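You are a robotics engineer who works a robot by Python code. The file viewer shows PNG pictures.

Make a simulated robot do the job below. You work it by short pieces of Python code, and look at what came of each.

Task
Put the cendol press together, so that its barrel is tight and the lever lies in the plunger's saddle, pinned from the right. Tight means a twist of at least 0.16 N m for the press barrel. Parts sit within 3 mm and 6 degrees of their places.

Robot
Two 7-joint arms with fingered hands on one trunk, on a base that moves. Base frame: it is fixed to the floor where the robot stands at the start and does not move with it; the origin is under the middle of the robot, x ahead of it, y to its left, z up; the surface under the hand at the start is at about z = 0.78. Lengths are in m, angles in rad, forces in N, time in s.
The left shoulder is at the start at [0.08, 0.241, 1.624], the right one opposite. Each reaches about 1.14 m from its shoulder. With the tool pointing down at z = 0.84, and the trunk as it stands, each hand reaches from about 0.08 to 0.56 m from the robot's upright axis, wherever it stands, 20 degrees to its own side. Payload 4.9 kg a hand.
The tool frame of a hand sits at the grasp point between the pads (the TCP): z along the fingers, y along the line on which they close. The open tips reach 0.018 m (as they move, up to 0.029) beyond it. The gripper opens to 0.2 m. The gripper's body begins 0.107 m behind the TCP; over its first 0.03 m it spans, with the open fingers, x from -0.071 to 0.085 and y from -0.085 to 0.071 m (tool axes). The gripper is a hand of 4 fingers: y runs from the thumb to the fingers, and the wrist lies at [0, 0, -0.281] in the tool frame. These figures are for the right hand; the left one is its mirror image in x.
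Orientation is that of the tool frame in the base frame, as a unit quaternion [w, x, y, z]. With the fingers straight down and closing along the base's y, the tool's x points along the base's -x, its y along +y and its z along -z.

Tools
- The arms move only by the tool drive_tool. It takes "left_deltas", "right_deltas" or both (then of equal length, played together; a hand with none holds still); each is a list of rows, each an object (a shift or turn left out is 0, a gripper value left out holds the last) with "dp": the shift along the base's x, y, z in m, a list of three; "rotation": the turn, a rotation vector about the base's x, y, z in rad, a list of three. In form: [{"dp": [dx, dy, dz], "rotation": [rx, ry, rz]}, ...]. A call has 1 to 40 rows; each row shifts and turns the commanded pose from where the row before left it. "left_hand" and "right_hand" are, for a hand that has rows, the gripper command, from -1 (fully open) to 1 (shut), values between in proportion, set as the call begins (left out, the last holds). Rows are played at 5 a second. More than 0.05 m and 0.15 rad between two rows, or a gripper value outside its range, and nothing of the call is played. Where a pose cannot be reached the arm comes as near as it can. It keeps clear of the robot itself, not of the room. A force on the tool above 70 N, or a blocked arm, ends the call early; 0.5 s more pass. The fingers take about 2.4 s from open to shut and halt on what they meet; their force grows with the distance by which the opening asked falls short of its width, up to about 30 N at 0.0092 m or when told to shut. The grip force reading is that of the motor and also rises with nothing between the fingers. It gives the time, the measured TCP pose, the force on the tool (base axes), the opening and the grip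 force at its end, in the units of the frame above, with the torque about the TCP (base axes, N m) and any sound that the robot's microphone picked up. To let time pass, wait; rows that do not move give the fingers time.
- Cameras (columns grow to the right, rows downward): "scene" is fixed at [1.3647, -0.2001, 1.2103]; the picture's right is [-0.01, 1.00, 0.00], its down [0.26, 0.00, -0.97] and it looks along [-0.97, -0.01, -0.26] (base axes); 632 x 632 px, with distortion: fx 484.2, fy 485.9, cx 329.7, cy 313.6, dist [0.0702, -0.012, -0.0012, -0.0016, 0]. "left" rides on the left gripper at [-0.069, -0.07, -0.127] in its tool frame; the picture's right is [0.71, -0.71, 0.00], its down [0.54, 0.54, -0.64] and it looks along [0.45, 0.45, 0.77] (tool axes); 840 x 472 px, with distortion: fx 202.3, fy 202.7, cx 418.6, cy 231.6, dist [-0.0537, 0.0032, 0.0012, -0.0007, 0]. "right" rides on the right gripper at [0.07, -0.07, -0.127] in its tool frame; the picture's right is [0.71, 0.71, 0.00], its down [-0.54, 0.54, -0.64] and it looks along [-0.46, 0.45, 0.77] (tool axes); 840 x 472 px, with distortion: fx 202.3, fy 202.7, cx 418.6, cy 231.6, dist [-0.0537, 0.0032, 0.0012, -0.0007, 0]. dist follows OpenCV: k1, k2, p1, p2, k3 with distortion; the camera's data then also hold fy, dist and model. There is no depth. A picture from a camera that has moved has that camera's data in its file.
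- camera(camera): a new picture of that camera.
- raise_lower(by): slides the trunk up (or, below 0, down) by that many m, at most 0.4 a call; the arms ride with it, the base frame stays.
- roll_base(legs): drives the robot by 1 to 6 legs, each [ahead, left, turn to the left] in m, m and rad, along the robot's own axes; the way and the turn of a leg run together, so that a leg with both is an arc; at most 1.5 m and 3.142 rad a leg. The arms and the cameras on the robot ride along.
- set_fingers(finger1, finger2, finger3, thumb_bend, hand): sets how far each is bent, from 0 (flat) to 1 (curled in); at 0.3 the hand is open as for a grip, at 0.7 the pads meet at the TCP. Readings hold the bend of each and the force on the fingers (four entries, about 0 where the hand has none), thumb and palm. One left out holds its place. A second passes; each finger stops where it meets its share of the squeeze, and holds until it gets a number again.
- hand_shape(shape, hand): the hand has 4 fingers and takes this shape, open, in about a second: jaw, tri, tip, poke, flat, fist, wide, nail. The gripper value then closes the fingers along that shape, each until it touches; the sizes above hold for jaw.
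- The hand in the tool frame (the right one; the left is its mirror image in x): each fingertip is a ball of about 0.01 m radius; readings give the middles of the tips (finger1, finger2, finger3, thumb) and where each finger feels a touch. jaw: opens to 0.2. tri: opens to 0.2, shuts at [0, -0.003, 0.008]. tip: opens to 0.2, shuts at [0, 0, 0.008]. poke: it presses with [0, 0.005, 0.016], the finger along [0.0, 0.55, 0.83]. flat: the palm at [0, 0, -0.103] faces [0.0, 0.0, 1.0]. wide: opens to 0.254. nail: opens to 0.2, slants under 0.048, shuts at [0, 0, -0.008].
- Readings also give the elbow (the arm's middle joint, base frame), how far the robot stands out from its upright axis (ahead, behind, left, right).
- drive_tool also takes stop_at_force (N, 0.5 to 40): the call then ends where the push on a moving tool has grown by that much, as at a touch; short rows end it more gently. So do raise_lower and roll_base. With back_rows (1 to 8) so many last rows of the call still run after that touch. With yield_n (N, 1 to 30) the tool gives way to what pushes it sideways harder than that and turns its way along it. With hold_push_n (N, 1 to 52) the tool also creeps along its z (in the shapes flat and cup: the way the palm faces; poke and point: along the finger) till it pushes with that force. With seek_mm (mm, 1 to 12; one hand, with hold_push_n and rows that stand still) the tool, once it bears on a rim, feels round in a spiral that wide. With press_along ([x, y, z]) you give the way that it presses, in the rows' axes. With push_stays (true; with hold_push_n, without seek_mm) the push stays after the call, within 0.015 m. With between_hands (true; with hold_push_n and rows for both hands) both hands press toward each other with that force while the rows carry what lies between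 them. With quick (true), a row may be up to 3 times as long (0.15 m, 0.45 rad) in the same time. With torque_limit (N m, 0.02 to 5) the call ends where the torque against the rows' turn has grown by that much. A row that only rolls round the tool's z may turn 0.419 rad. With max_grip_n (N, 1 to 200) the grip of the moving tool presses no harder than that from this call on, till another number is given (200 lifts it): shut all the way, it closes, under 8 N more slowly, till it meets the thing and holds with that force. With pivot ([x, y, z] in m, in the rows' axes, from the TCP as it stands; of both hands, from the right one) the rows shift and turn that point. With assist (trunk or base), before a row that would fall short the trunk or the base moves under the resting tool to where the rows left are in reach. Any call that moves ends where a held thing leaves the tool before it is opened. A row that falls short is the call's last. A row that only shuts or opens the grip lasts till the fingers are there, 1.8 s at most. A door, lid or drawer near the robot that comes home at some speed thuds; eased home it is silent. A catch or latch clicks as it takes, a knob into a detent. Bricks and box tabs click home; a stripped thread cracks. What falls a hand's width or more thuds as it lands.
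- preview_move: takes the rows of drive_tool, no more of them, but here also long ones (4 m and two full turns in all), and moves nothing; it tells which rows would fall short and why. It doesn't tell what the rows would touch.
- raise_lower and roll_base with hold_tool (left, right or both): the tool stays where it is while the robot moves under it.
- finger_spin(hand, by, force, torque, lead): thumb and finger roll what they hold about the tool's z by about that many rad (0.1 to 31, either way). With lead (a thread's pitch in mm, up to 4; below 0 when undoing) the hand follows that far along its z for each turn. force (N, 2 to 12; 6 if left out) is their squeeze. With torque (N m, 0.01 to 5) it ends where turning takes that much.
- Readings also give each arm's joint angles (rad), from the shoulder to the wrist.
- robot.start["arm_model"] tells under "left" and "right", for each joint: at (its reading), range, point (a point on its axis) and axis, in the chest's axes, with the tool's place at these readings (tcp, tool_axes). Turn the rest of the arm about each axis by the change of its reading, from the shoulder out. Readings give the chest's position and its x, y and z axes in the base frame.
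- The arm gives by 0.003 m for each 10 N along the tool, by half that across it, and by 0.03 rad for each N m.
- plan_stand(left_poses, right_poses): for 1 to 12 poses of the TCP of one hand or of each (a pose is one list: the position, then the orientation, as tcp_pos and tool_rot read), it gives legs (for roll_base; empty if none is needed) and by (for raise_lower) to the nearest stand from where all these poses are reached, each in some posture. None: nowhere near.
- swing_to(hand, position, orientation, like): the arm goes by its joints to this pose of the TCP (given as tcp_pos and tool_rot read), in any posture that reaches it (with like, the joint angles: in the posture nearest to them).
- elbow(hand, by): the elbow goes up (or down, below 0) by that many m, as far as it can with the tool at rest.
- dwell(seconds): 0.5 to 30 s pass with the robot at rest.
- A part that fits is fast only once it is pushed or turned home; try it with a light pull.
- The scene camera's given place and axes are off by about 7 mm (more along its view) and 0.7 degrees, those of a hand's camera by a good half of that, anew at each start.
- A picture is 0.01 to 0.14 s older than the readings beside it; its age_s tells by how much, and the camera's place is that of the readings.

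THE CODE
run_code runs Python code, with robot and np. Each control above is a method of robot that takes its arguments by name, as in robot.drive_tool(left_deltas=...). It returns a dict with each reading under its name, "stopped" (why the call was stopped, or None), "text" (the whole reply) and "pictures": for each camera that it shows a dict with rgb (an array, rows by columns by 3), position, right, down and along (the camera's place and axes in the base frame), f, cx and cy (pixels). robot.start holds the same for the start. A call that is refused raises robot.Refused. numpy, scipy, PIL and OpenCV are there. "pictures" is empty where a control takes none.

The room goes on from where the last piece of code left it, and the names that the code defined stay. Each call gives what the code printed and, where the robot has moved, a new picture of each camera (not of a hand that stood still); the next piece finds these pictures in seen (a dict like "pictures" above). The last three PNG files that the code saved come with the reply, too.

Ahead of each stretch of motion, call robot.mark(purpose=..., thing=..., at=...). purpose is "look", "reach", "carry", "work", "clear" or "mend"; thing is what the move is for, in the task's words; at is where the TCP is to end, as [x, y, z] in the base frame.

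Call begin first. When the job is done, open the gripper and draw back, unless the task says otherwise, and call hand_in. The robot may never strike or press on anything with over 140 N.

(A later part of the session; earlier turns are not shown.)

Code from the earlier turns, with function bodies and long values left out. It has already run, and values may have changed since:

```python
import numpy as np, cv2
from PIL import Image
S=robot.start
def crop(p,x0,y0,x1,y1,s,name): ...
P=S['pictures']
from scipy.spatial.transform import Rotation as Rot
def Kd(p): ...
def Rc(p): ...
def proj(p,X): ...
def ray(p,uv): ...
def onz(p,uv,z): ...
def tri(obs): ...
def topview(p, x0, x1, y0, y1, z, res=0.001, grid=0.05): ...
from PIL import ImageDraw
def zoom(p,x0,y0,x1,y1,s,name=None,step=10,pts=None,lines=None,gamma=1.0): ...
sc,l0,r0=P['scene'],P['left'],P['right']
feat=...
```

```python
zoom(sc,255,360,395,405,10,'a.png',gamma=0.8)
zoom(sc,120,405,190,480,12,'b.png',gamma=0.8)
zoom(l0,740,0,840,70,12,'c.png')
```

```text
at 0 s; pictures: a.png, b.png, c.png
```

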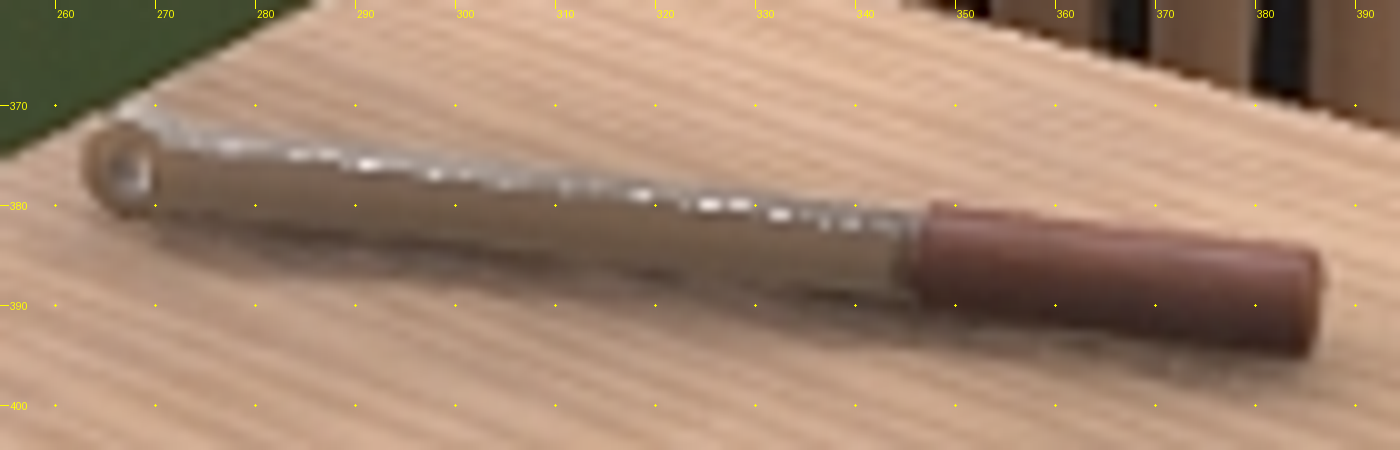

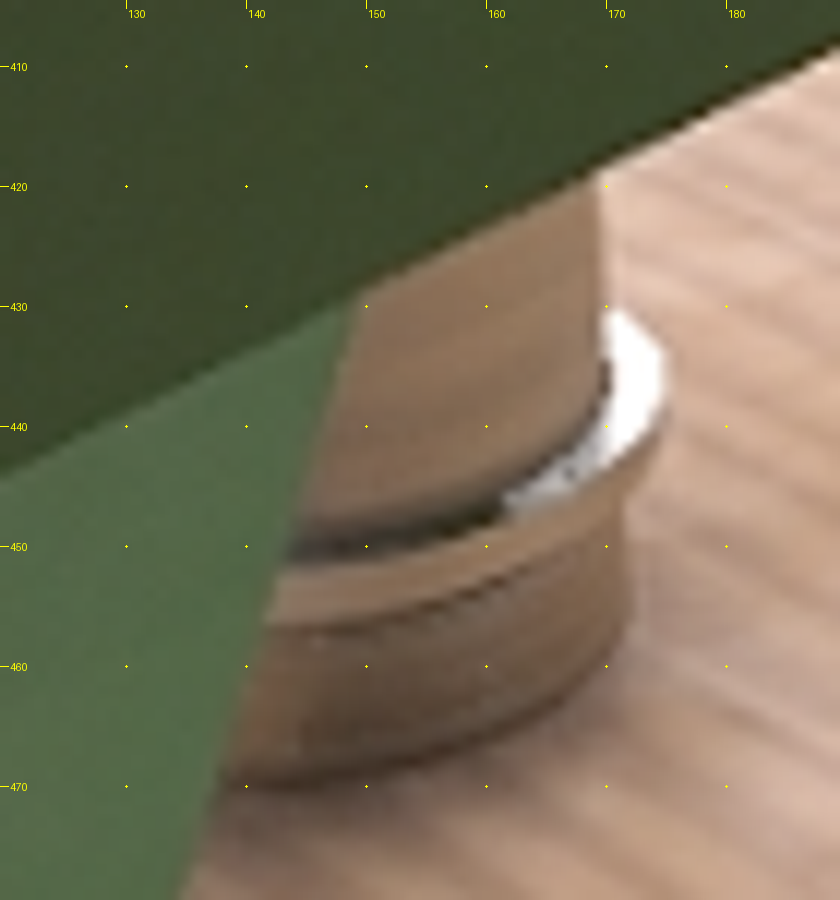

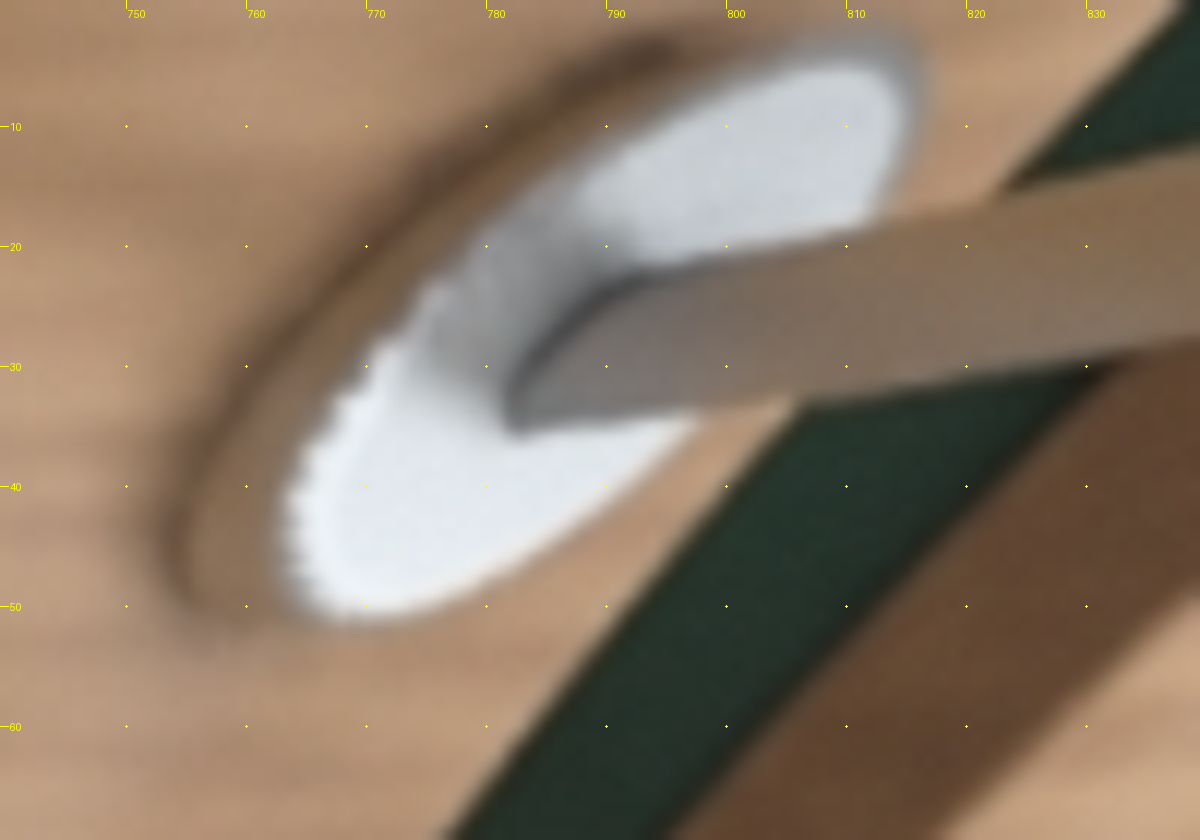

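```python
zt=0.795
print('lever handle end',tri([(sc,(386,390)),(l0,(458,187))]))
print('lever handle start',tri([(sc,(346.5,385)),(l0,(495,172))]))
for z in (0.79,0.80,0.805,0.81):
    print(z,'L',onz(l0,[(458,187),(495,172),(560,144)],z).round(4).tolist(),'R eye',onz(r0,(540,193),z).round(4),'S',onz(sc,[(267,376.5),(346.5,385),(386,390)],z).round(4).tolist())
print('plunger disc',tri([(r0,(483,20.5)),(l0,(789,27.5))]))
for z in (0.78,0.79,0.80):
    b=onz(r0,[(391,221.3)],z)[0]; print(z,'barrel near foot',b.round(4), 'scene foot',onz(sc,[(141,470),(172,456)],z).round(4).tolist())
for z in (0.86,0.87,0.88,0.89,0.90):
    e=onz(r0,[(374.5,256),(401.8,259),(387.5,248.5),(389,267)],z); print(z,e.mean(0).round(4),np.linalg.norm(e[0]-e[1]).round(4),np.linalg.norm(e[2]-e[3]).round(4))
for z in (0.80,0.81):
    e=onz(r0,[(376,238),(406.5,240),(390,227.5)],z); print('flange',z,e[:2].mean(0).round(4),np.linalg.norm(e[0]-e[1]).round(4),e[2].round(4))
for z in (0.82,0.84,0.86):
    print(z,'pin',onz(r0,[(374.5,69.5)],z).round(4),'block',onz(r0,[(352,46),(395,40),(401.5,91),(362.5,96.5)],z).round(3).tolist())
```

```text
lever handle end (array([ 0.4435428 , -0.08618988,  0.80591565]), [0.0049, 0.0049])
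lever handle start (array([ 0.41477905, -0.16425692,  0.80330696]), [0.0068, 0.0068])
0.79 L [[0.4349, -0.0777, 0.79], [0.4071, -0.1571, 0.79], [0.3667, -0.2852, 0.79]] R eye [[ 0.365  -0.3211  0.79  ]] S [[0.3361, -0.3495, 0.79], [0.3837, -0.1702, 0.79], [0.4094, -0.087, 0.79]]
0.8 L [[0.4401, -0.0799, 0.8], [0.413, -0.1573, 0.8], [0.3736, -0.2824, 0.8]] R eye [[ 0.366  -0.3299  0.8   ]] S [[0.3605, -0.346, 0.8], [0.407, -0.1709, 0.8], [0.4322, -0.0897, 0.8]]
0.805 L [[0.4427, -0.081, 0.805], [0.4159, -0.1575, 0.805], [0.3771, -0.2809, 0.805]] R eye [[ 0.3664 -0.3343  0.805 ]] S [[0.3728, -0.3442, 0.805], [0.4187, -0.1712, 0.805], [0.4435, -0.091, 0.805]]
0.81 L [[0.4453, -0.0821, 0.81], [0.4189, -0.1576, 0.81], [0.3805, -0.2795, 0.81]] R eye [[ 0.3669 -0.3387  0.81  ]] S [[0.385, -0.3424, 0.81], [0.4304, -0.1716, 0.81], [0.4549, -0.0924, 0.81]]
plunger disc (array([ 0.30342821, -0.63882856,  0.80850554]), [0.0006, 0.0006])
0.78 barrel near foot [ 0.6626 -0.497   0.78  ] scene foot [[0.6892, -0.4976, 0.78], [0.6501, -0.4628, 0.78]]
0.79 barrel near foot [ 0.656  -0.5011  0.79  ] scene foot [[0.7049, -0.4907, 0.79], [0.6667, -0.4567, 0.79]]
0.8 barrel near foot [ 0.6494 -0.5053  0.8   ] scene foot [[0.7206, -0.4837, 0.8], [0.6833, -0.4506, 0.8]]
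0.86 [ 0.6954 -0.4669  0.86  ] 0.0627 0.0625
0.87 [ 0.6861 -0.4731  0.87  ] 0.0607 0.0605
0.88 [ 0.6768 -0.4792  0.88  ] 0.0587 0.0586
0.89 [ 0.6676 -0.4853  0.89  ] 0.0567 0.0566
0.9 [ 0.6583 -0.4915  0.9   ] 0.0548 0.0546
flange 0.8 [ 0.6917 -0.4689  0.8   ] 0.0765 [ 0.6654 -0.495   0.8   ]
flange 0.81 [ 0.684 -0.474  0.81 ] 0.0745 [ 0.6584 -0.4994  0.81  ]
0.82 pin [[ 0.4468 -0.7044  0.82  ]] block [[0.447, -0.743, 0.82], [0.402, -0.705, 0.82], [0.44, -0.659, 0.82], [0.486, -0.697, 0.82]]
0.84 pin [[ 0.4443 -0.702   0.84  ]] block [[0.444, -0.738, 0.84], [0.402, -0.703, 0.84], [0.438, -0.66, 0.84], [0.481, -0.695, 0.84]]
0.86 pin [[ 0.4418 -0.6996  0.86  ]] block [[0.442, -0.734, 0.86], [0.402, -0.7, 0.86], [0.435, -0.66, 0.86], [0.477, -0.693, 0.86]]
at 0 s; pictures: none, as the robot has not moved
```

```python
import pickle, time
LOG=[]   # (tag, reply)
last=dict(S)
def q2R(q): return Rot.from_quat([q[1],q[2],q[3],q[0]])
def R2q(R):
    q=R.as_quat(); return [float(q[3]),float(q[0]),float(q[1]),float(q[2])]
def pose(h,r=None):
    r=r or last
    return np.array(r[h+'_tcp_pos'],float),q2R(r[h+'_tool_rot'])
DOWN=Rot.from_quat([0,1,0,0])
def down(yaw_deg): return Rot.from_euler('z',yaw_deg,degrees=True)*DOWN
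def yaw_of(R): 
    m=(R*DOWN.inv()).as_matrix(); return np.degrees(np.arctan2(m[1,0],m[0,0]))
def rec(tag,r):
    global last
    LOG.append((tag,r)); 
    if 'left_tcp_pos' in r: last=r
    return r
def show(r,hands=('left','right')):
    print('t',r.get('time_s'),'stopped:',r.get('stopped'))
    for h in hands:
        p,R=pose(h,r)
        print(h,'p',p.round(4),'yaw %.1f'%yaw_of(R),'z',R.as_matrix()[:,2].round(3),'F',r[h+'_contact_force'],'M',r[h+'_moment'],'w',r[h+'_grip_width'],'gf',r[h+'_grasp_force'])
        print('   q',r[h+'_joint angles'],'elbow',r[h+'_elbow'],'ff',r[h+'_finger forces'])
        print('   tips',r[h+'_fingertips'])
    extra=[l for l in r['text'].split('\n') if not l.startswith(('left_','right_','time_s','trunk travel','robot x','stands out','chest '))]
    if extra: print('\n'.join(extra))
def ease(n,ramp=2):
    w=np.ones(n)
    for i in range(min(ramp,n//2)):
        w[i]=w[-1-i]=(i+1)/(ramp+1)
    return np.r_[0,np.cumsum(w)/w.sum()]
def rows_fn(fn,vmax=0.045,wmax=0.145,nmin=2,ramp=2,n=None):
    # fn(s)->(p,R), s in 0..1
    for N in ([n] if n else range(nmin,41)):
        ss=ease(N,ramp); Ps=[fn(s) for s in ss]
        rows=[{'dp':(b[0]-a[0]).tolist(),'rotation':(b[1]*a[1].inv()).as_rotvec().tolist()} for a,b in zip(Ps[:-1],Ps[1:])]
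        if max(np.linalg.norm(r['dp']) for r in rows)<=vmax and max(np.linalg.norm(r['rotation']) for r in rows)<=wmax: return rows
    raise Exception('too long')
def bez(pts,s):
    pts=[np.array(p,float) for p in pts]
    while len(pts)>1: pts=[a*(1-s)+b*s for a,b in zip(pts[:-1],pts[1:])]
    return pts[0]
def mkpath(h,p1,R1=None,via=(),spin=None,start=None,rs=(0,1)):
    p0,R0=start or pose(h)
    R1=R0 if R1 is None else R1
    if spin is None: rv=(R1*R0.inv()).as_rotvec(); fr=lambda s:Rot.from_rotvec(rv*s)*R0
    else:
        # spin = about base z in deg (long way), residual blended
        Rz=lambda s:Rot.from_euler('z',spin*s,degrees=True)
        rv=(R1*(Rz(1)*R0).inv()).as_rotvec(); fr=lambda s:Rot.from_rotvec(rv*s)*Rz(s)*R0
    g=lambda s:np.clip((s-rs[0])/(rs[1]-rs[0]),0,1)
    return lambda s:(bez([p0,*via,p1],s),fr(g(s)))
def gval(w): return float(np.clip(1-w/0.1,-1,1))
def drive(tag,h,rows,w=None,**kw):
    a={h+'_deltas':rows}
    if w is not None: a[h+'_hand']=gval(w)
    r=robot.drive_tool(**a,**kw); return rec(tag,r)
LOG.append(('start',S))
# lever grip estimate
eye=np.array([0.367,-0.337]); hend=np.array([0.443,-0.082]); d=(hend-eye)/np.linalg.norm(hend-eye)
g=eye+0.153*d; ang=np.degrees(np.arctan2(d[1],d[0])); yawL=ang+45-360
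print(g,ang,yawL)
f1=mkpath('left',[0.525,-0.12,1.055],down(-110),spin=-110)
r1=rows_fn(f1)
f2=mkpath('left',[g[0],g[1],0.93],down(yawL),spin=yawL+110,start=f1(1))
r2=rows_fn(f2)
print(len(r1),len(r2))
pv=robot.preview_move(left_deltas=r1+r2+[{'dp':[0,0,-0.04]}]*3)
print(pv['text'])
```

```text
[ 0.41070039 -0.19037369] 73.40387980784162 -241.59612019215837
16 18
every row is in reach
left fingertips at the last pose, as now bent (base frame): [[0.358, -0.092, 0.803], [0.313, -0.241, 0.803], [0.463, -0.286, 0.803], [0.507, -0.137, 0.803]]
at 0 s; pictures: scene
```

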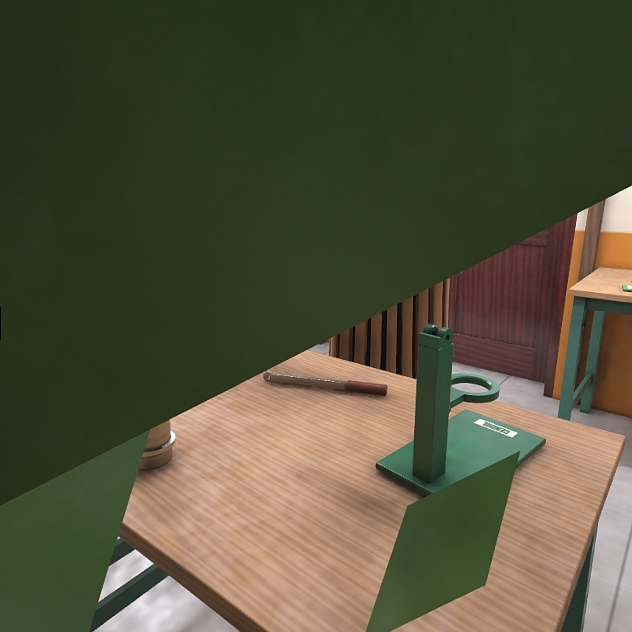

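```python
robot.mark(purpose='reach',thing='lever',at=[float(g[0]),float(g[1]),0.812])
r=drive('L1','left',r1); show(r)
print(r['pictures'].keys())
l1=r['pictures']['left']; 
print({a:b for a,b in l1.items() if a!='rgb'})
```

```text
t 4.3 stopped: None
left p [ 0.5234 -0.118   1.0559] yaw -109.8 z [ 0.  0. -1.] F [0.7, 0.4, -0.4] M [0.01, -0.01, -0.04] w 0.1999 gf 0.1
   q [-0.375, 0.319, -0.384, 1.688, 0.129, -1.977, 0.447] elbow [0.2395, 0.1628, 1.2121] ff [0.1, 0.0, 0.1, 0.1, 0.1, 0.0]
   tips [[-0.1096, 0.0, 0.0082], [-0.0004, 0.1107, 0.0081], [0.1097, 0.0004, 0.0085], [0.0, -0.1099, 0.0086]]
right p [ 0.4726 -0.5927  1.0496] yaw 0.0 z [-0.002  0.    -1.   ] F [-0.1, 0.8, -0.3] M [0.02, -0.02, 0.02] w 0.2 gf 0.0
   q [0.709, 0.206, 0.028, 1.805, -0.005, -2.009, -2.309] elbow [0.1794, -0.3262, 1.1944] ff [0.0, 0.0, 0.1, 0.0, 0.1, 0.1]
   tips [[0.1094, 0.0, 0.0078], [0.0, 0.1088, 0.0083], [-0.1094, -0.0005, 0.0075], [0.0003, -0.1103, 0.0082]]
left joints allow a turn about the tool's z of: [4.189, -2.793]
dict_keys([])
Traceback (most recent call last):
  File "code8", line 5, in <module>
    l1=r['pictures']['left'];
       ~~~~~~~~~~~~~^^^^^^^^
KeyError: 'left'
at 4 s; pictures: scene, left
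```

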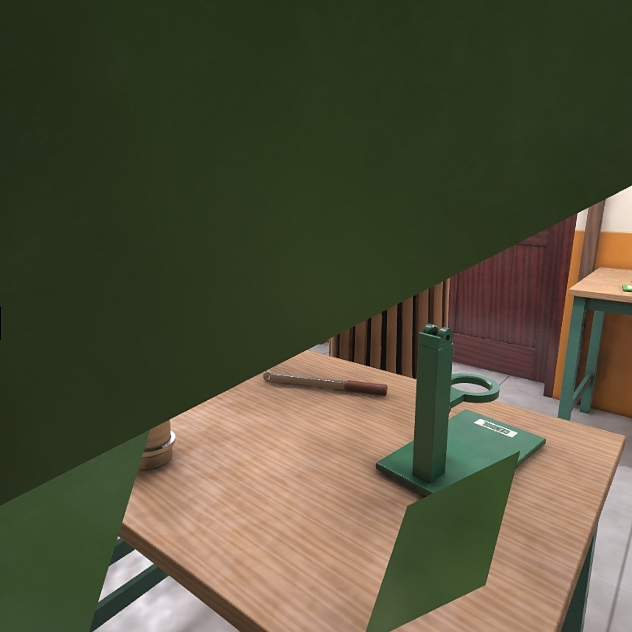

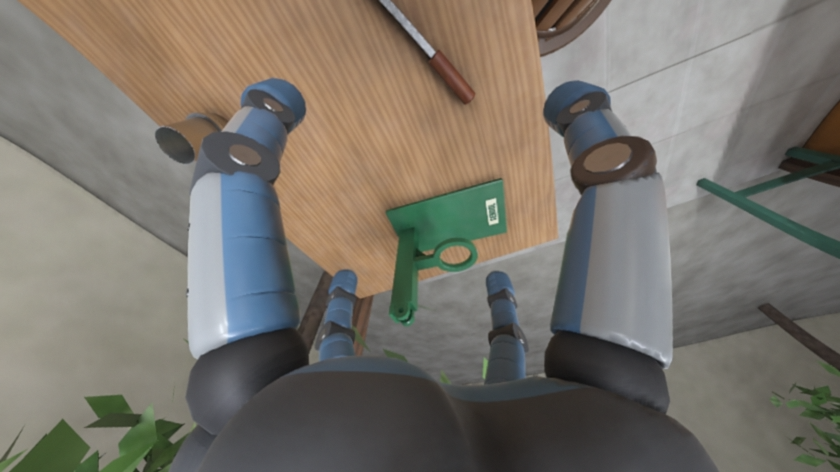

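```python
V={'l0':dict(l0,tcp=pose('left',S)),'r0':dict(r0,tcp=pose('right',S)),'s0':dict(sc)}
print({a:b for a,b in seen['left'].items() if a!='rgb'})
c=robot.camera(camera='left'); print(c.keys()); print(c['text'])
print({a:b for a,b in c['pictures']['left'].items() if a!='rgb'})
l1=c['pictures']['left']
zoom(l1,375,170,520,335,7,'a.png',gamma=0.8)
zoom(l1,145,100,235,175,10,'b.png',gamma=0.8)
```

```text
{'position': array([ 0.4345, -0.161 ,  1.1827]), 'right': array([-0.4251,  0.9051, -0.0012]), 'down': array([0.6938, 0.3267, 0.6417]), 'along': array([ 0.5813,  0.272 , -0.767 ]), 'f': 202.3, 'cx': 418.6, 'cy': 231.6, 'fy': 202.7, 'dist': array([-0.0537,  0.0032,  0.0012, -0.0007,  0.    ]), 'model': 'radial', 'age_s': 0.025}
dict_keys(['stopped', 'text', 'taken', 'pictures'])
taken
{'position': array([ 0.4345, -0.161 ,  1.1827]), 'right': array([-0.4251,  0.9051, -0.0012]), 'down': array([0.6938, 0.3267, 0.6417]), 'along': array([ 0.5813,  0.272 , -0.767 ]), 'f': 202.3, 'cx': 418.6, 'cy': 231.6, 'fy': 202.7, 'dist': array([-0.0537,  0.0032,  0.0012, -0.0007,  0.    ]), 'model': 'radial', 'age_s': 0.025}
at 4 s; pictures: a.png, b.png
```

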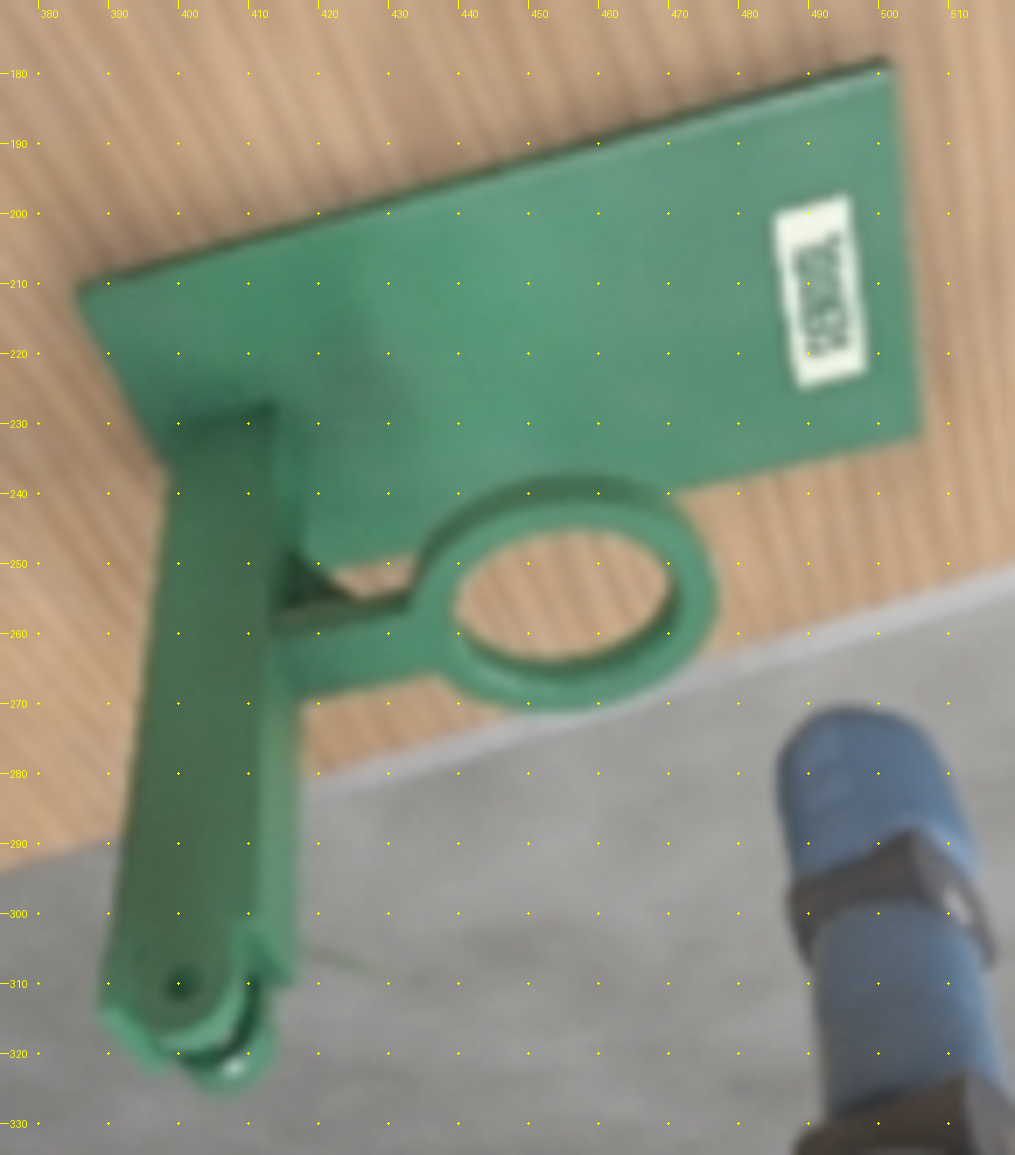

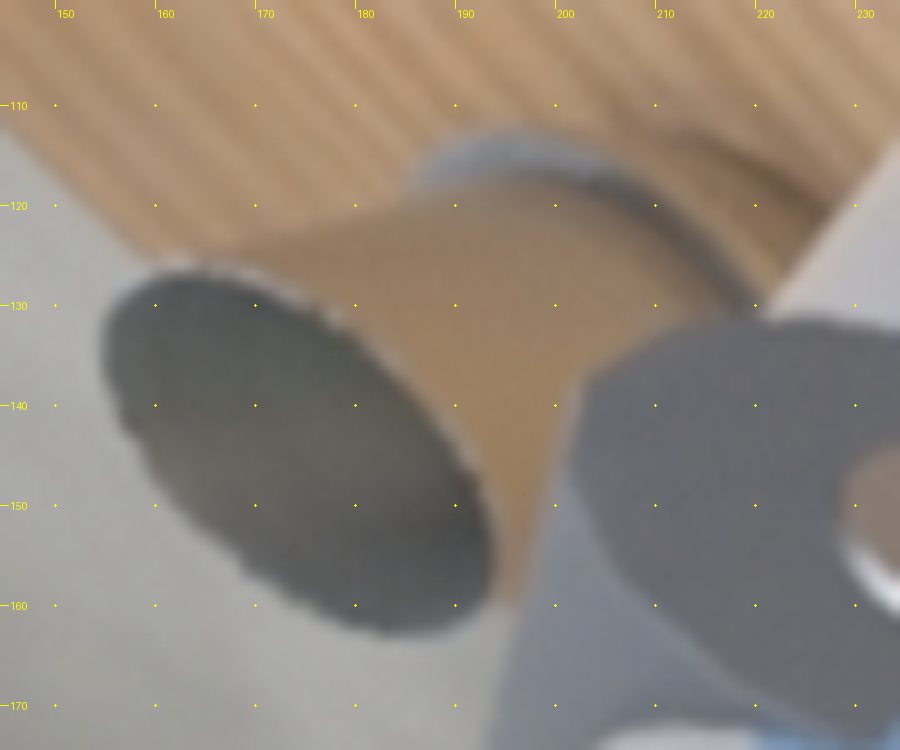

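```python
V['l1']=dict(l1,tcp=pose('left'))
def snap(h,name):
    p=robot.camera(camera=h)['pictures'][h]
    V[name]=dict(p,tcp=pose(h) if h!='scene' else None,hand=h); return V[name]
r=drive('L2','left',r2,w=0.08); show(r,('left',))
l2=snap('left','l2')
```

```text
t 8.4 stopped: None
left p [ 0.41   -0.1891  0.9302] yaw 118.3 z [ 0.001  0.006 -1.   ] F [-0.4, -0.2, -0.3] M [-0.01, -0.03, -0.03] w 0.079 gf 0.2
   q [-0.255, 0.257, -0.827, 1.529, 0.185, -1.705, -1.557] elbow [0.2076, 0.1746, 1.1988] ff [0.0, 0.1, 0.0, 0.1, 0.0, 0.0]
   tips [[-0.0488, 0.0004, 0.0085], [0.0001, 0.0483, 0.008], [0.0491, 0.0003, 0.0074], [-0.0008, -0.0501, 0.0079]]
left joints allow a turn about the tool's z of: [2.269, -4.712]
at 8 s; pictures: scene, left
```

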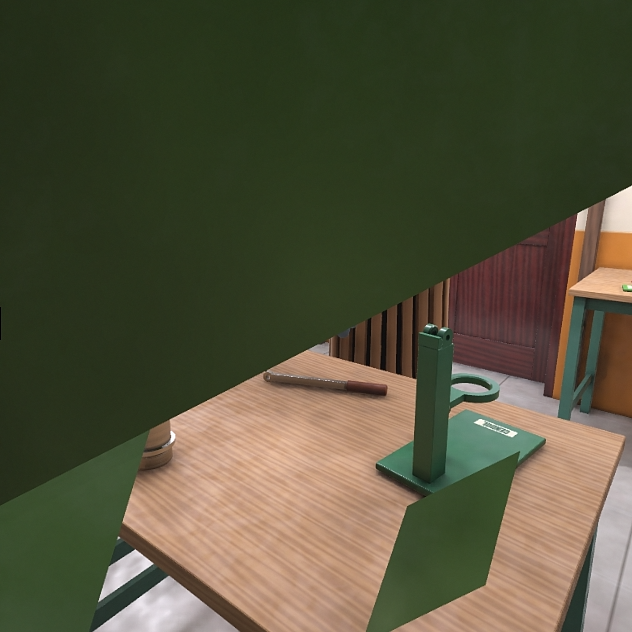

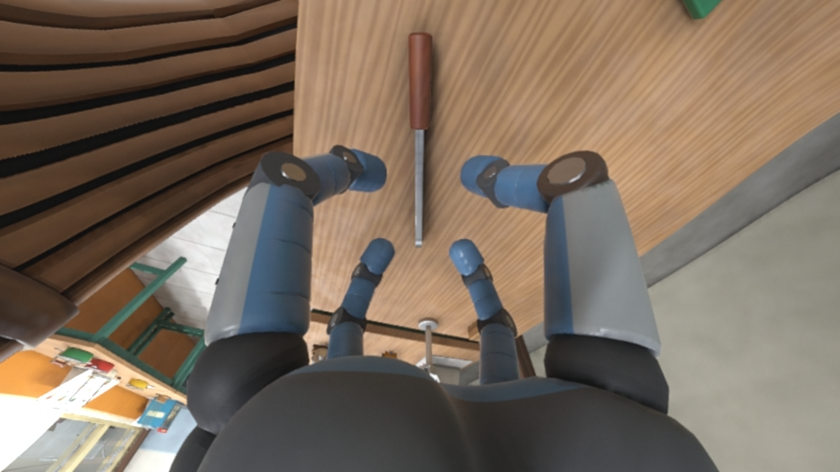

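```python
zoom(l2,345,25,515,285,5,'a.png',gamma=0.8)
zoom(l2,395,300,520,385,9,'b.png',gamma=0.8)
zoom(l1,370,0,490,110,8,'c.png',gamma=0.8)
def totool(p,X):
    t,R=p['tcp']; return R.inv().apply(np.array(X)-t)
def toolplane(p,uv,axis):
    t,R=p['tcp']; c=R.inv().apply(p['position']-t); v=R.inv().apply(ray(p,uv))
    s=-c[axis]/v[:,axis]; return c+v*s[:,None]
print(totool(l2,l2['position']))
print('thumb?',toolplane(l2,[(575,172),(490,182),(478,175),(625,390),(655,350),(605,165)],0).round(3))
print('f1',toolplane(l2,[(285,172),(350,170),(368,172),(245,385),(210,335),(258,165)],1).round(3))
print('thumb?',toolplane(l2,[(285,172),(350,170),(368,172),(245,385),(210,335),(258,165)],0).round(3))
print('f1',toolplane(l2,[(575,172),(490,182),(478,175),(625,390),(655,350),(605,165)],1).round(3))
t,R=l2['tcp']; print(proj(l2,t+R.apply(np.array(last['left_fingertips']))))
```

```text
[-0.06831355 -0.06924903 -0.12648968]
thumb? [[ 0.    -0.092 -0.049]
 [ 0.    -0.061 -0.016]
 [ 0.    -0.057  0.   ]
 [ 0.    -0.064 -0.118]
 [ 0.    -0.074 -0.112]
 [ 0.    -0.1   -0.055]]
f1 [[-0.085  0.    -0.041]
 [-0.062  0.    -0.001]
 [-0.052  0.     0.013]
 [-0.057  0.    -0.116]
 [-0.07   0.    -0.108]
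 [-0.094  0.    -0.047]]
thumb? [[ 0.    -0.347 -0.471]
 [ 0.     0.74   1.336]
 [ 0.     0.213  0.441]
 [ 0.     0.363 -0.059]
 [ 0.    -3.356 -1.003]
 [ 0.    -0.254 -0.339]]
f1 [[-0.28   0.    -0.365]
 [ 0.501  0.     0.795]
 [ 0.309  0.     0.574]
 [ 0.917  0.    -0.003]
 [-1.1   -0.    -0.338]
 [-0.224  0.    -0.288]]
[[369.51744775 177.50069079]
 [381.39218996 246.6991097 ]
 [455.22549336 247.91016602]
 [467.21499956 175.82645962]]
at 8 s; pictures: a.png, b.png, c.png
```

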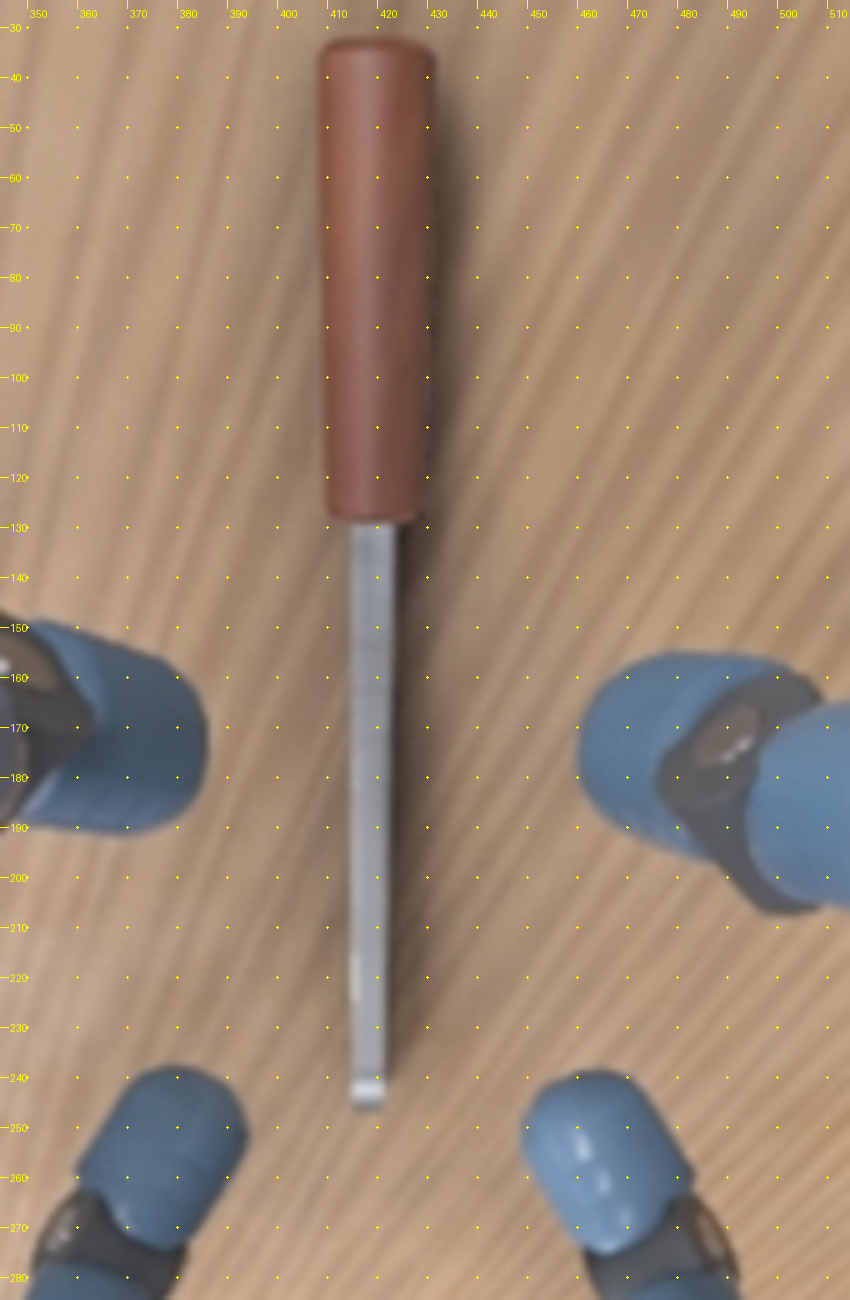

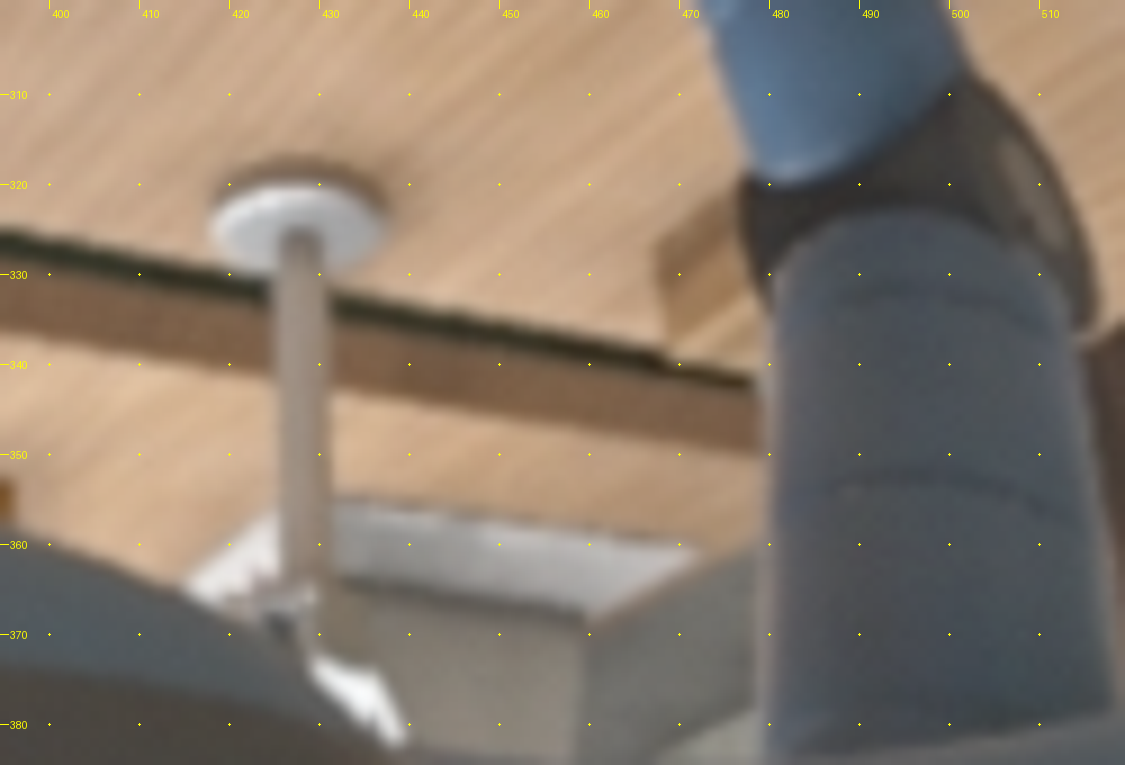

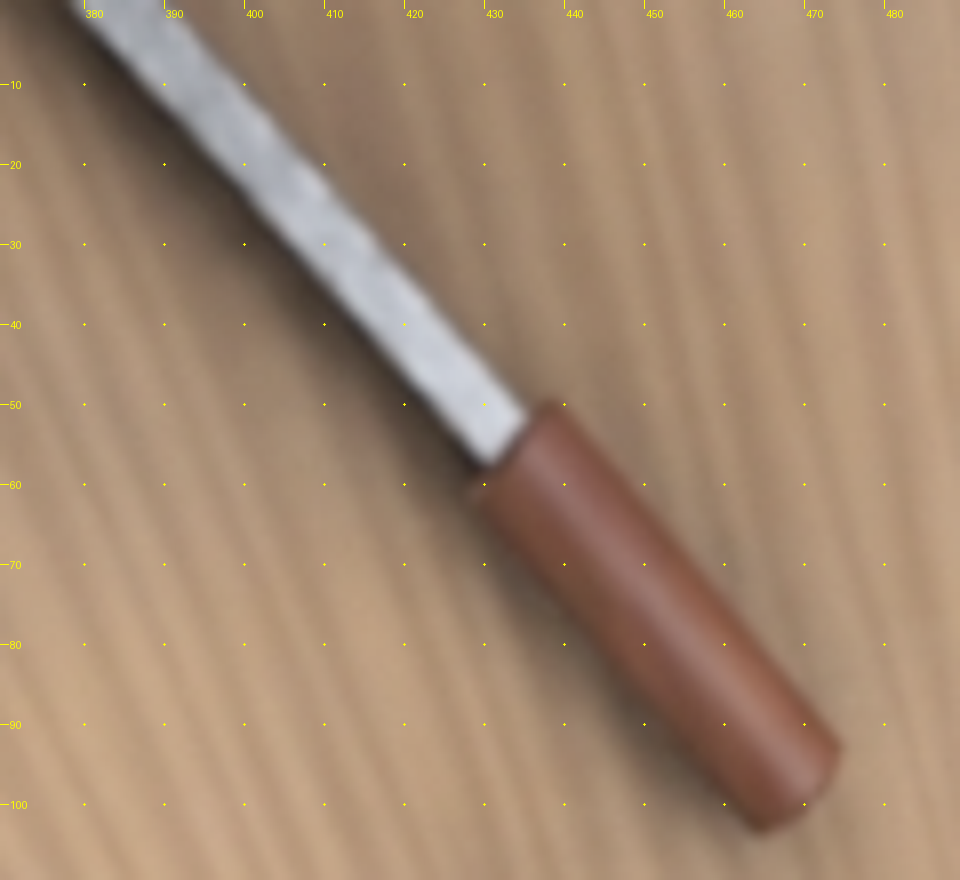

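```python
from scipy.optimize import least_squares
for k in V: V[k]['hand']={'l':'left','r':'right','s':'scene'}[k[0]]
CAL={h:np.zeros(6) for h in('left','right','scene')}
def corr(p,c=None,e=None):
    c=CAL[p['hand']] if c is None else c
    if e is not None: c=c+e
    R=Rc(p)
    q=dict(p); q['position']=p['position']+R.T@c[:3]
    R2=Rot.from_rotvec(c[3:]).as_matrix().T@R
    q['right'],q['down'],q['along']=R2
    return q
OBS={
'plateFR':{'s0':(465.5,408.7),'l0':(384.5,200),'l1':(502.5,179.5)},
'plateBR':{'s0':(375.5,463),'l0':(372,54.5),'l1':(385.5,212)},
'plateFL':{'s0':(545.3,438.5),'l0':(321.5,199.5),'l1':(506.2,232.2)},
'lFR':{'s0':(479,418.4),'l0':(366.5,193.7),'l1':(495.7,197.3)},
'lBR':{'s0':(473,422),'l0':(365.5,184.5),'l1':(485,200)},
'lFL':{'s0':(517.5,432.5),'l0':(336,193),'l1':(498.5,222.5)},
'lBL':{'s0':(512,437),'l1':(488.5,225)},
'backtopR':{'s0':(418.5,332),'l0':(240,66),'l1':(388.5,313)},
'backtopL':{'s0':(438,338),'l0':(202,68)},
'ring':{'s0':(468,384),'l0':(318,164),'l1':(455.5,256.3)},
'tableFL':{'s0':(625.5,436.5),'l0':(309.5,237.5),'l1':(556.5,238)},
'disc':{'r0':(483,20.5),'l0':(789,27.5),'l2':(427.7,325)},
'barreltop':{'r0':(388.2,257.7),'l1':(174.5,145)},
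'hend':{'s0':(386,390),'l0':(458,187),'l1':(469,97.5),'l2':(419.8,36)},
'eye':{'s0':(267,376),'l2':(418,240),'r0':(540,193)},
}
def ba(verbose=True):
    names=list(OBS); vs=sorted({v for o in OBS.values() for v in o})
    X0=np.array([tri([(corr(V[v]),uv) for v,uv in OBS[n].items()])[0] for n in names])
    hs=['left','right','scene']
    def res(x,det=False):
        c={h:x[6*i:6*i+6] for i,h in enumerate(hs)}
        e={v:x[18+6*i:24+6*i] for i,v in enumerate(vs)}
        X=x[18+6*len(vs):].reshape(-1,3)
        C={v:corr(V[v],c[V[v]['hand']],e[v]) for v in vs}
        out=[];D={}
        for n,Xi in zip(names,X):
            for v,uv in OBS[n].items():
                rr=proj(C[v],Xi)[0]-uv; D[n,v]=rr; out+=list(rr/(1.2 if n in('hend','eye','disc','barreltop','ring') else 0.6))
        for h in hs:
            out+=list(c[h][:3]/(0.005 if h=='scene' else 0.003))+list(c[h][3:]/np.radians(0.45 if h=='scene' else 0.27))
        for v in vs:
            k=0.01 if V[v]['hand']=='scene' else 1
            out+=list(e[v][:3]/(0.0005*k))+list(e[v][3:]/(0.0015*k))
        for v,tp,u in FING:
            t,R=V[v]['tcp']; out.append((proj(corr(V[v],c[V[v]['hand']]),t+R.apply(tp))[:,0].mean()-u)/0.8)
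        return (D,c,X,e) if det else np.array(out)
    x0=np.r_[np.concatenate([CAL[h] for h in hs]),np.zeros(6*len(vs)),X0.ravel()]
    s=least_squares(res,x0,loss='soft_l1',x_scale=0.001)
    D,c,X,e=res(s.x,True)
    for h in hs: CAL[h]=c[h]
    if verbose:
        for h in hs: print(h,(c[h][:3]*1000).round(1),np.degrees(c[h][3:]).round(2))
        for n,Xi in zip(names,X): print(n,Xi.round(4),{v:D[n,v].round(1).tolist() for v in OBS[n]})
    return dict(zip(names,X))
tp=np.array(last['left_fingertips'])
FING=[('l2',tp[[0,3]],423.0),('l2',tp[[1,2]],421.3)]
PT=ba()
```

```text
left [-2.4  2.   2.1] [-0.38 -0.18 -0.43]
right [ 0.6  0.  -0.3] [0.01 0.04 0.02]
scene [ 2.9  1.1 -4.3] [-0.16  0.87 -0.17]
plateFR [0.5313 0.0673 0.8022] {'s0': [0.0, 0.1], 'l0': [0.2, 0.3], 'l1': [-0.2, 0.1]}
plateBR [ 0.7122 -0.1204  0.8001] {'s0': [-0.3, -0.0], 'l0': [-0.5, 0.2], 'l1': [-0.1, -0.2]}
plateFL [0.6372 0.1692 0.8024] {'s0': [0.2, -0.2], 'l0': [-0.1, -0.3], 'l1': [0.0, -0.3]}
lFR [0.5706 0.0811 0.8031] {'s0': [0.4, -0.1], 'l0': [0.6, -0.1], 'l1': [-0.2, 0.1]}
lBR [0.5862 0.0648 0.8036] {'s0': [-0.1, 0.1], 'l0': [0.2, 0.0], 'l1': [0.1, 0.3]}
lFL [0.6214 0.1297 0.8039] {'s0': [0.2, -0.1], 'l0': [-0.0, 0.1], 'l1': [-0.4, -0.3]}
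lBL [0.638  0.1139 0.8043] {'s0': [0.0, -0.0], 'l1': [-0.0, -0.0]}
backtopR [ 0.7458 -0.0722  1.0181] {'s0': [-0.2, 0.2], 'l0': [0.1, -0.0], 'l1': [0.3, 0.5]}
backtopL [ 0.7688 -0.0506  1.0176] {'s0': [0.1, -0.1], 'l0': [0.1, -0.1]}
ring [0.6734 0.0242 0.9129] {'s0': [0.7, 0.0], 'l0': [0.7, 0.2], 'l1': [-1.1, 0.4]}
tableFL [0.6011 0.3215 0.7877] {'s0': [-0.2, 0.2], 'l0': [-0.3, -0.1], 'l1': [0.4, 0.0]}
disc [ 0.3004 -0.638   0.7987] {'r0': [0.0, -0.0], 'l0': [-0.1, -0.1], 'l2': [0.1, 0.2]}
barreltop [ 0.679  -0.4768  0.8765] {'r0': [0.0, -0.0], 'l1': [-0.0, 0.0]}
hend [ 0.4409 -0.0741  0.7997] {'s0': [-1.4, -0.3], 'l0': [-0.1, -0.9], 'l1': [0.1, -0.1], 'l2': [-0.2, -0.4]}
eye [ 0.3645 -0.3261  0.7972] {'s0': [0.0, 0.3], 'l2': [0.0, 0.2], 'r0': [0.2, 0.1]}
at 8 s; pictures: none, as the robot has not moved
```

```python
c2=corr(V['l2']); c1=corr(V['l1']); cs=corr(V['s0'])
A=onz(c2,[(414.3,135),(423.4,135),(414.8,236),(421.6,236),(418.1,246.5)],0.805); print(A.round(4),np.linalg.norm(A[0]-A[1]),np.linalg.norm(A[2]-A[3]))
H=onz(c2,[(408.2,40),(431.3,40),(409.8,124),(428.3,124),(419.8,32.5)],0.799); print(H.round(4),np.linalg.norm(H[0]-H[1]),np.linalg.norm(H[2]-H[3]))
hs_=onz(c2,[(419,129)],0.809)[0]; print('handle start',hs_)
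print('tri handle start top',tri([(c2,(419,129)),(c1,(433,54.5)),(cs,(347,380))]))
a=(A[0]+A[1])/2;b=(A[2]+A[3])/2; d=(a-b)[:2]; d/=np.linalg.norm(d); print(np.degrees(np.arctan2(d[1],d[0])))
# scene: sizes
def size(p,uv1,uv2,X):
    v=ray(p,[uv1,uv2]); D=np.linalg.norm(X-p['position']); return np.linalg.norm(v[0]-v[1])*D
print('eye dia',size(cs,(267,371.5),(267,381),PT['eye']),'bar h',size(cs,(320,379),(320,386.5),(a+b)/2),'handle',size(cs,(380,383.5),(380,394.5),PT['hend']))
print('eye-handle start',np.linalg.norm((hs_-PT['eye'])[:2]),'total',np.linalg.norm((PT['hend']-PT['eye'])[:2]))
print('ring-post', PT['ring']-(PT['backtopR']+PT['backtopL'])/2)
```

```text
[[ 0.4099 -0.1583  0.805 ]
 [ 0.4201 -0.1613  0.805 ]
 [ 0.3642 -0.309   0.805 ]
 [ 0.3751 -0.312   0.805 ]
 [ 0.3626 -0.3337  0.805 ]] 0.010674542712432983 0.011275114405835195
[[ 0.4296 -0.0742  0.799 ]
 [ 0.4508 -0.0804  0.799 ]
 [ 0.4078 -0.1466  0.799 ]
 [ 0.4285 -0.1526  0.799 ]
 [ 0.4418 -0.0719  0.799 ]] 0.022081880055036297 0.021557717290563088
handle start [ 0.41732429 -0.15264659  0.809     ]
tri handle start top (array([ 0.41762829, -0.15187587,  0.81114719]), [0.0003, 0.0004, 0.0007])
73.2434537153382
eye dia 0.020784793453036236 bar h 0.015954461617394958 handle 0.02239153915526039
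eye-handle start 0.18133177494547315 total 0.263382224405642
ring-post [-0.08396334  0.08563904 -0.10493521]
at 8 s; pictures: none, as the robot has not moved
```

```python
g=np.array([0.4083,-0.182])
robot.mark(purpose='reach',thing='lever',at=[0.4083,-0.182,0.808])
f=mkpath('left',[g[0],g[1],0.820],down(73.3+45),via=[[g[0],g[1],0.88]])
r=drive('L3','left',rows_fn(f,vmax=0.025),w=0.06); show(r,('left',))
l3=snap('left','l3')
c3=corr(l3)
zoom(l3,330,0,510,360,3.5,'a.png',gamma=0.8,step=20,lines=[proj(c3,[[0.4083+0.288*s,-0.182+0.958*s,0.807] for s in np.linspace(-0.16,0.1,10)])])
```

```text
t 10.1 stopped: None
left p [ 0.4079 -0.1832  0.8192] yaw 118.4 z [-0.002  0.001 -1.   ] F [-0.7, -0.4, -0.6] M [0.01, 0.0, -0.03] w 0.0609 gf 0.0
   q [-0.291, 0.26, -0.831, 1.253, 0.194, -1.433, -1.569] elbow [0.2065, 0.1693, 1.1991] ff [0.0, 0.0, 0.1, 0.0, 0.0, 0.0]
   tips [[-0.0383, -0.0002, 0.0079], [0.0001, 0.0388, 0.0084], [0.0395, 0.0002, 0.0084], [0.0004, -0.04, 0.0076]]
left joints allow a turn about the tool's z of: [2.269, -4.712]
at 10 s; pictures: scene, left, a.png
```

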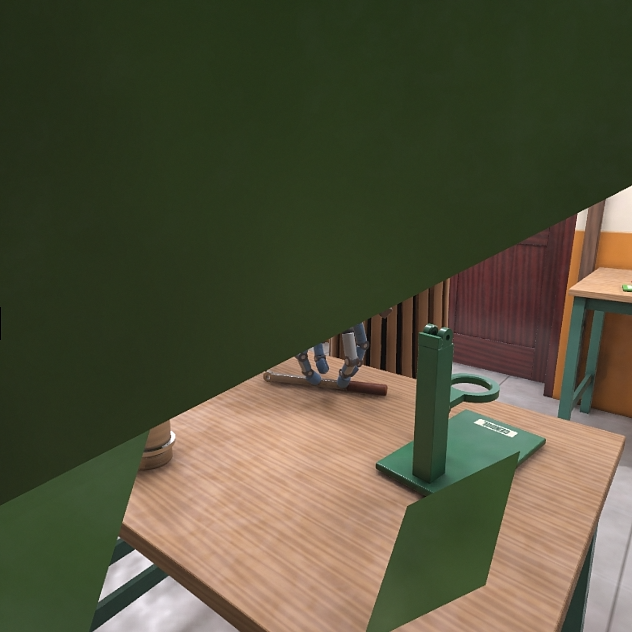

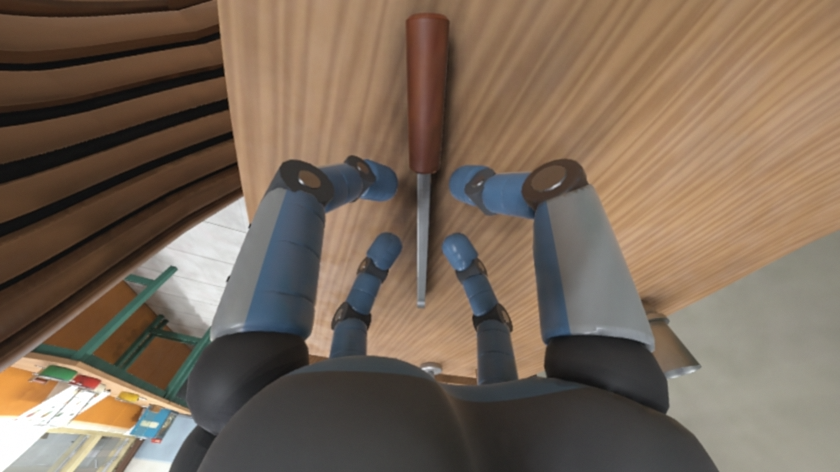

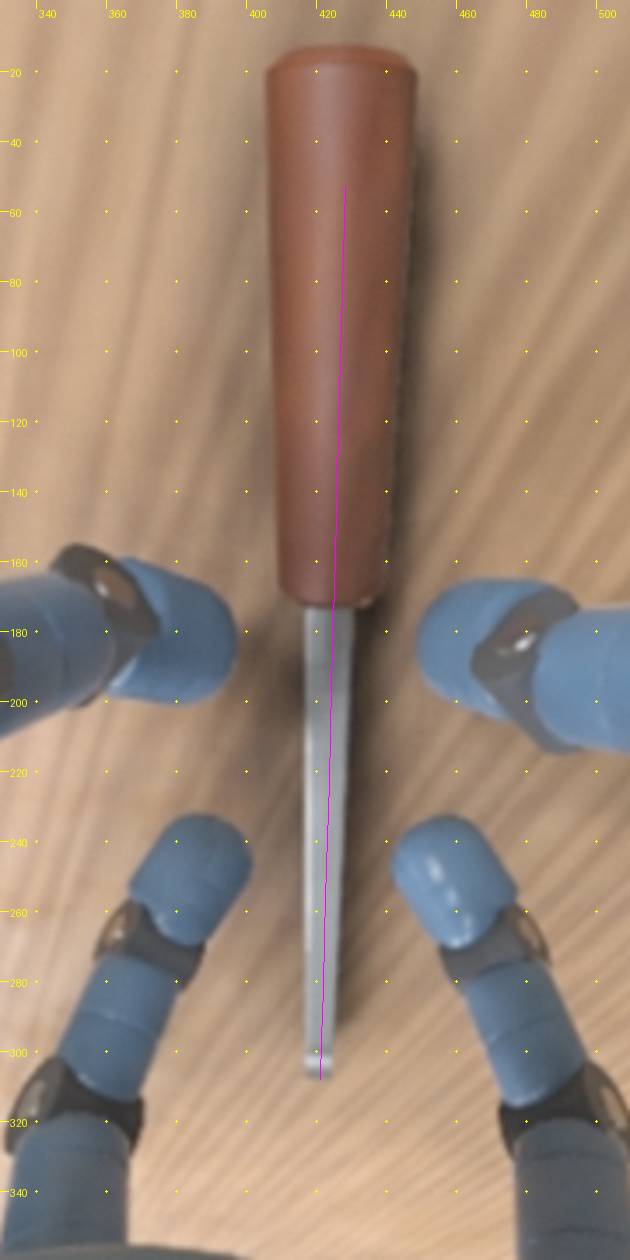

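```python
r=drive('L4','left',[{'dp':[0,0,-0.003]}]*6+[{'dp':[0,0,0.002]}],stop_at_force=3,back_rows=1); show(r,('left',))
```

```text
t 12.0 stopped: None
left p [ 0.4073 -0.1818  0.8052] yaw 118.4 z [-0.002  0.001 -1.   ] F [-0.6, 0.8, 0.0] M [-0.01, -0.01, 0.03] w 0.0611 gf 0.0
   q [-0.304, 0.269, -0.831, 1.206, 0.201, -1.389, -1.566] elbow [0.2104, 0.1715, 1.2024] ff [0.1, 0.0, 0.0, 0.0, 0.0, 0.0]
   tips [[-0.0383, -0.0002, 0.0079], [0.0001, 0.0388, 0.0084], [0.0395, 0.0002, 0.0084], [0.0004, -0.04, 0.0076]]
left joints allow a turn about the tool's z of: [2.094, -4.712]
at 12 s; pictures: scene, left
```

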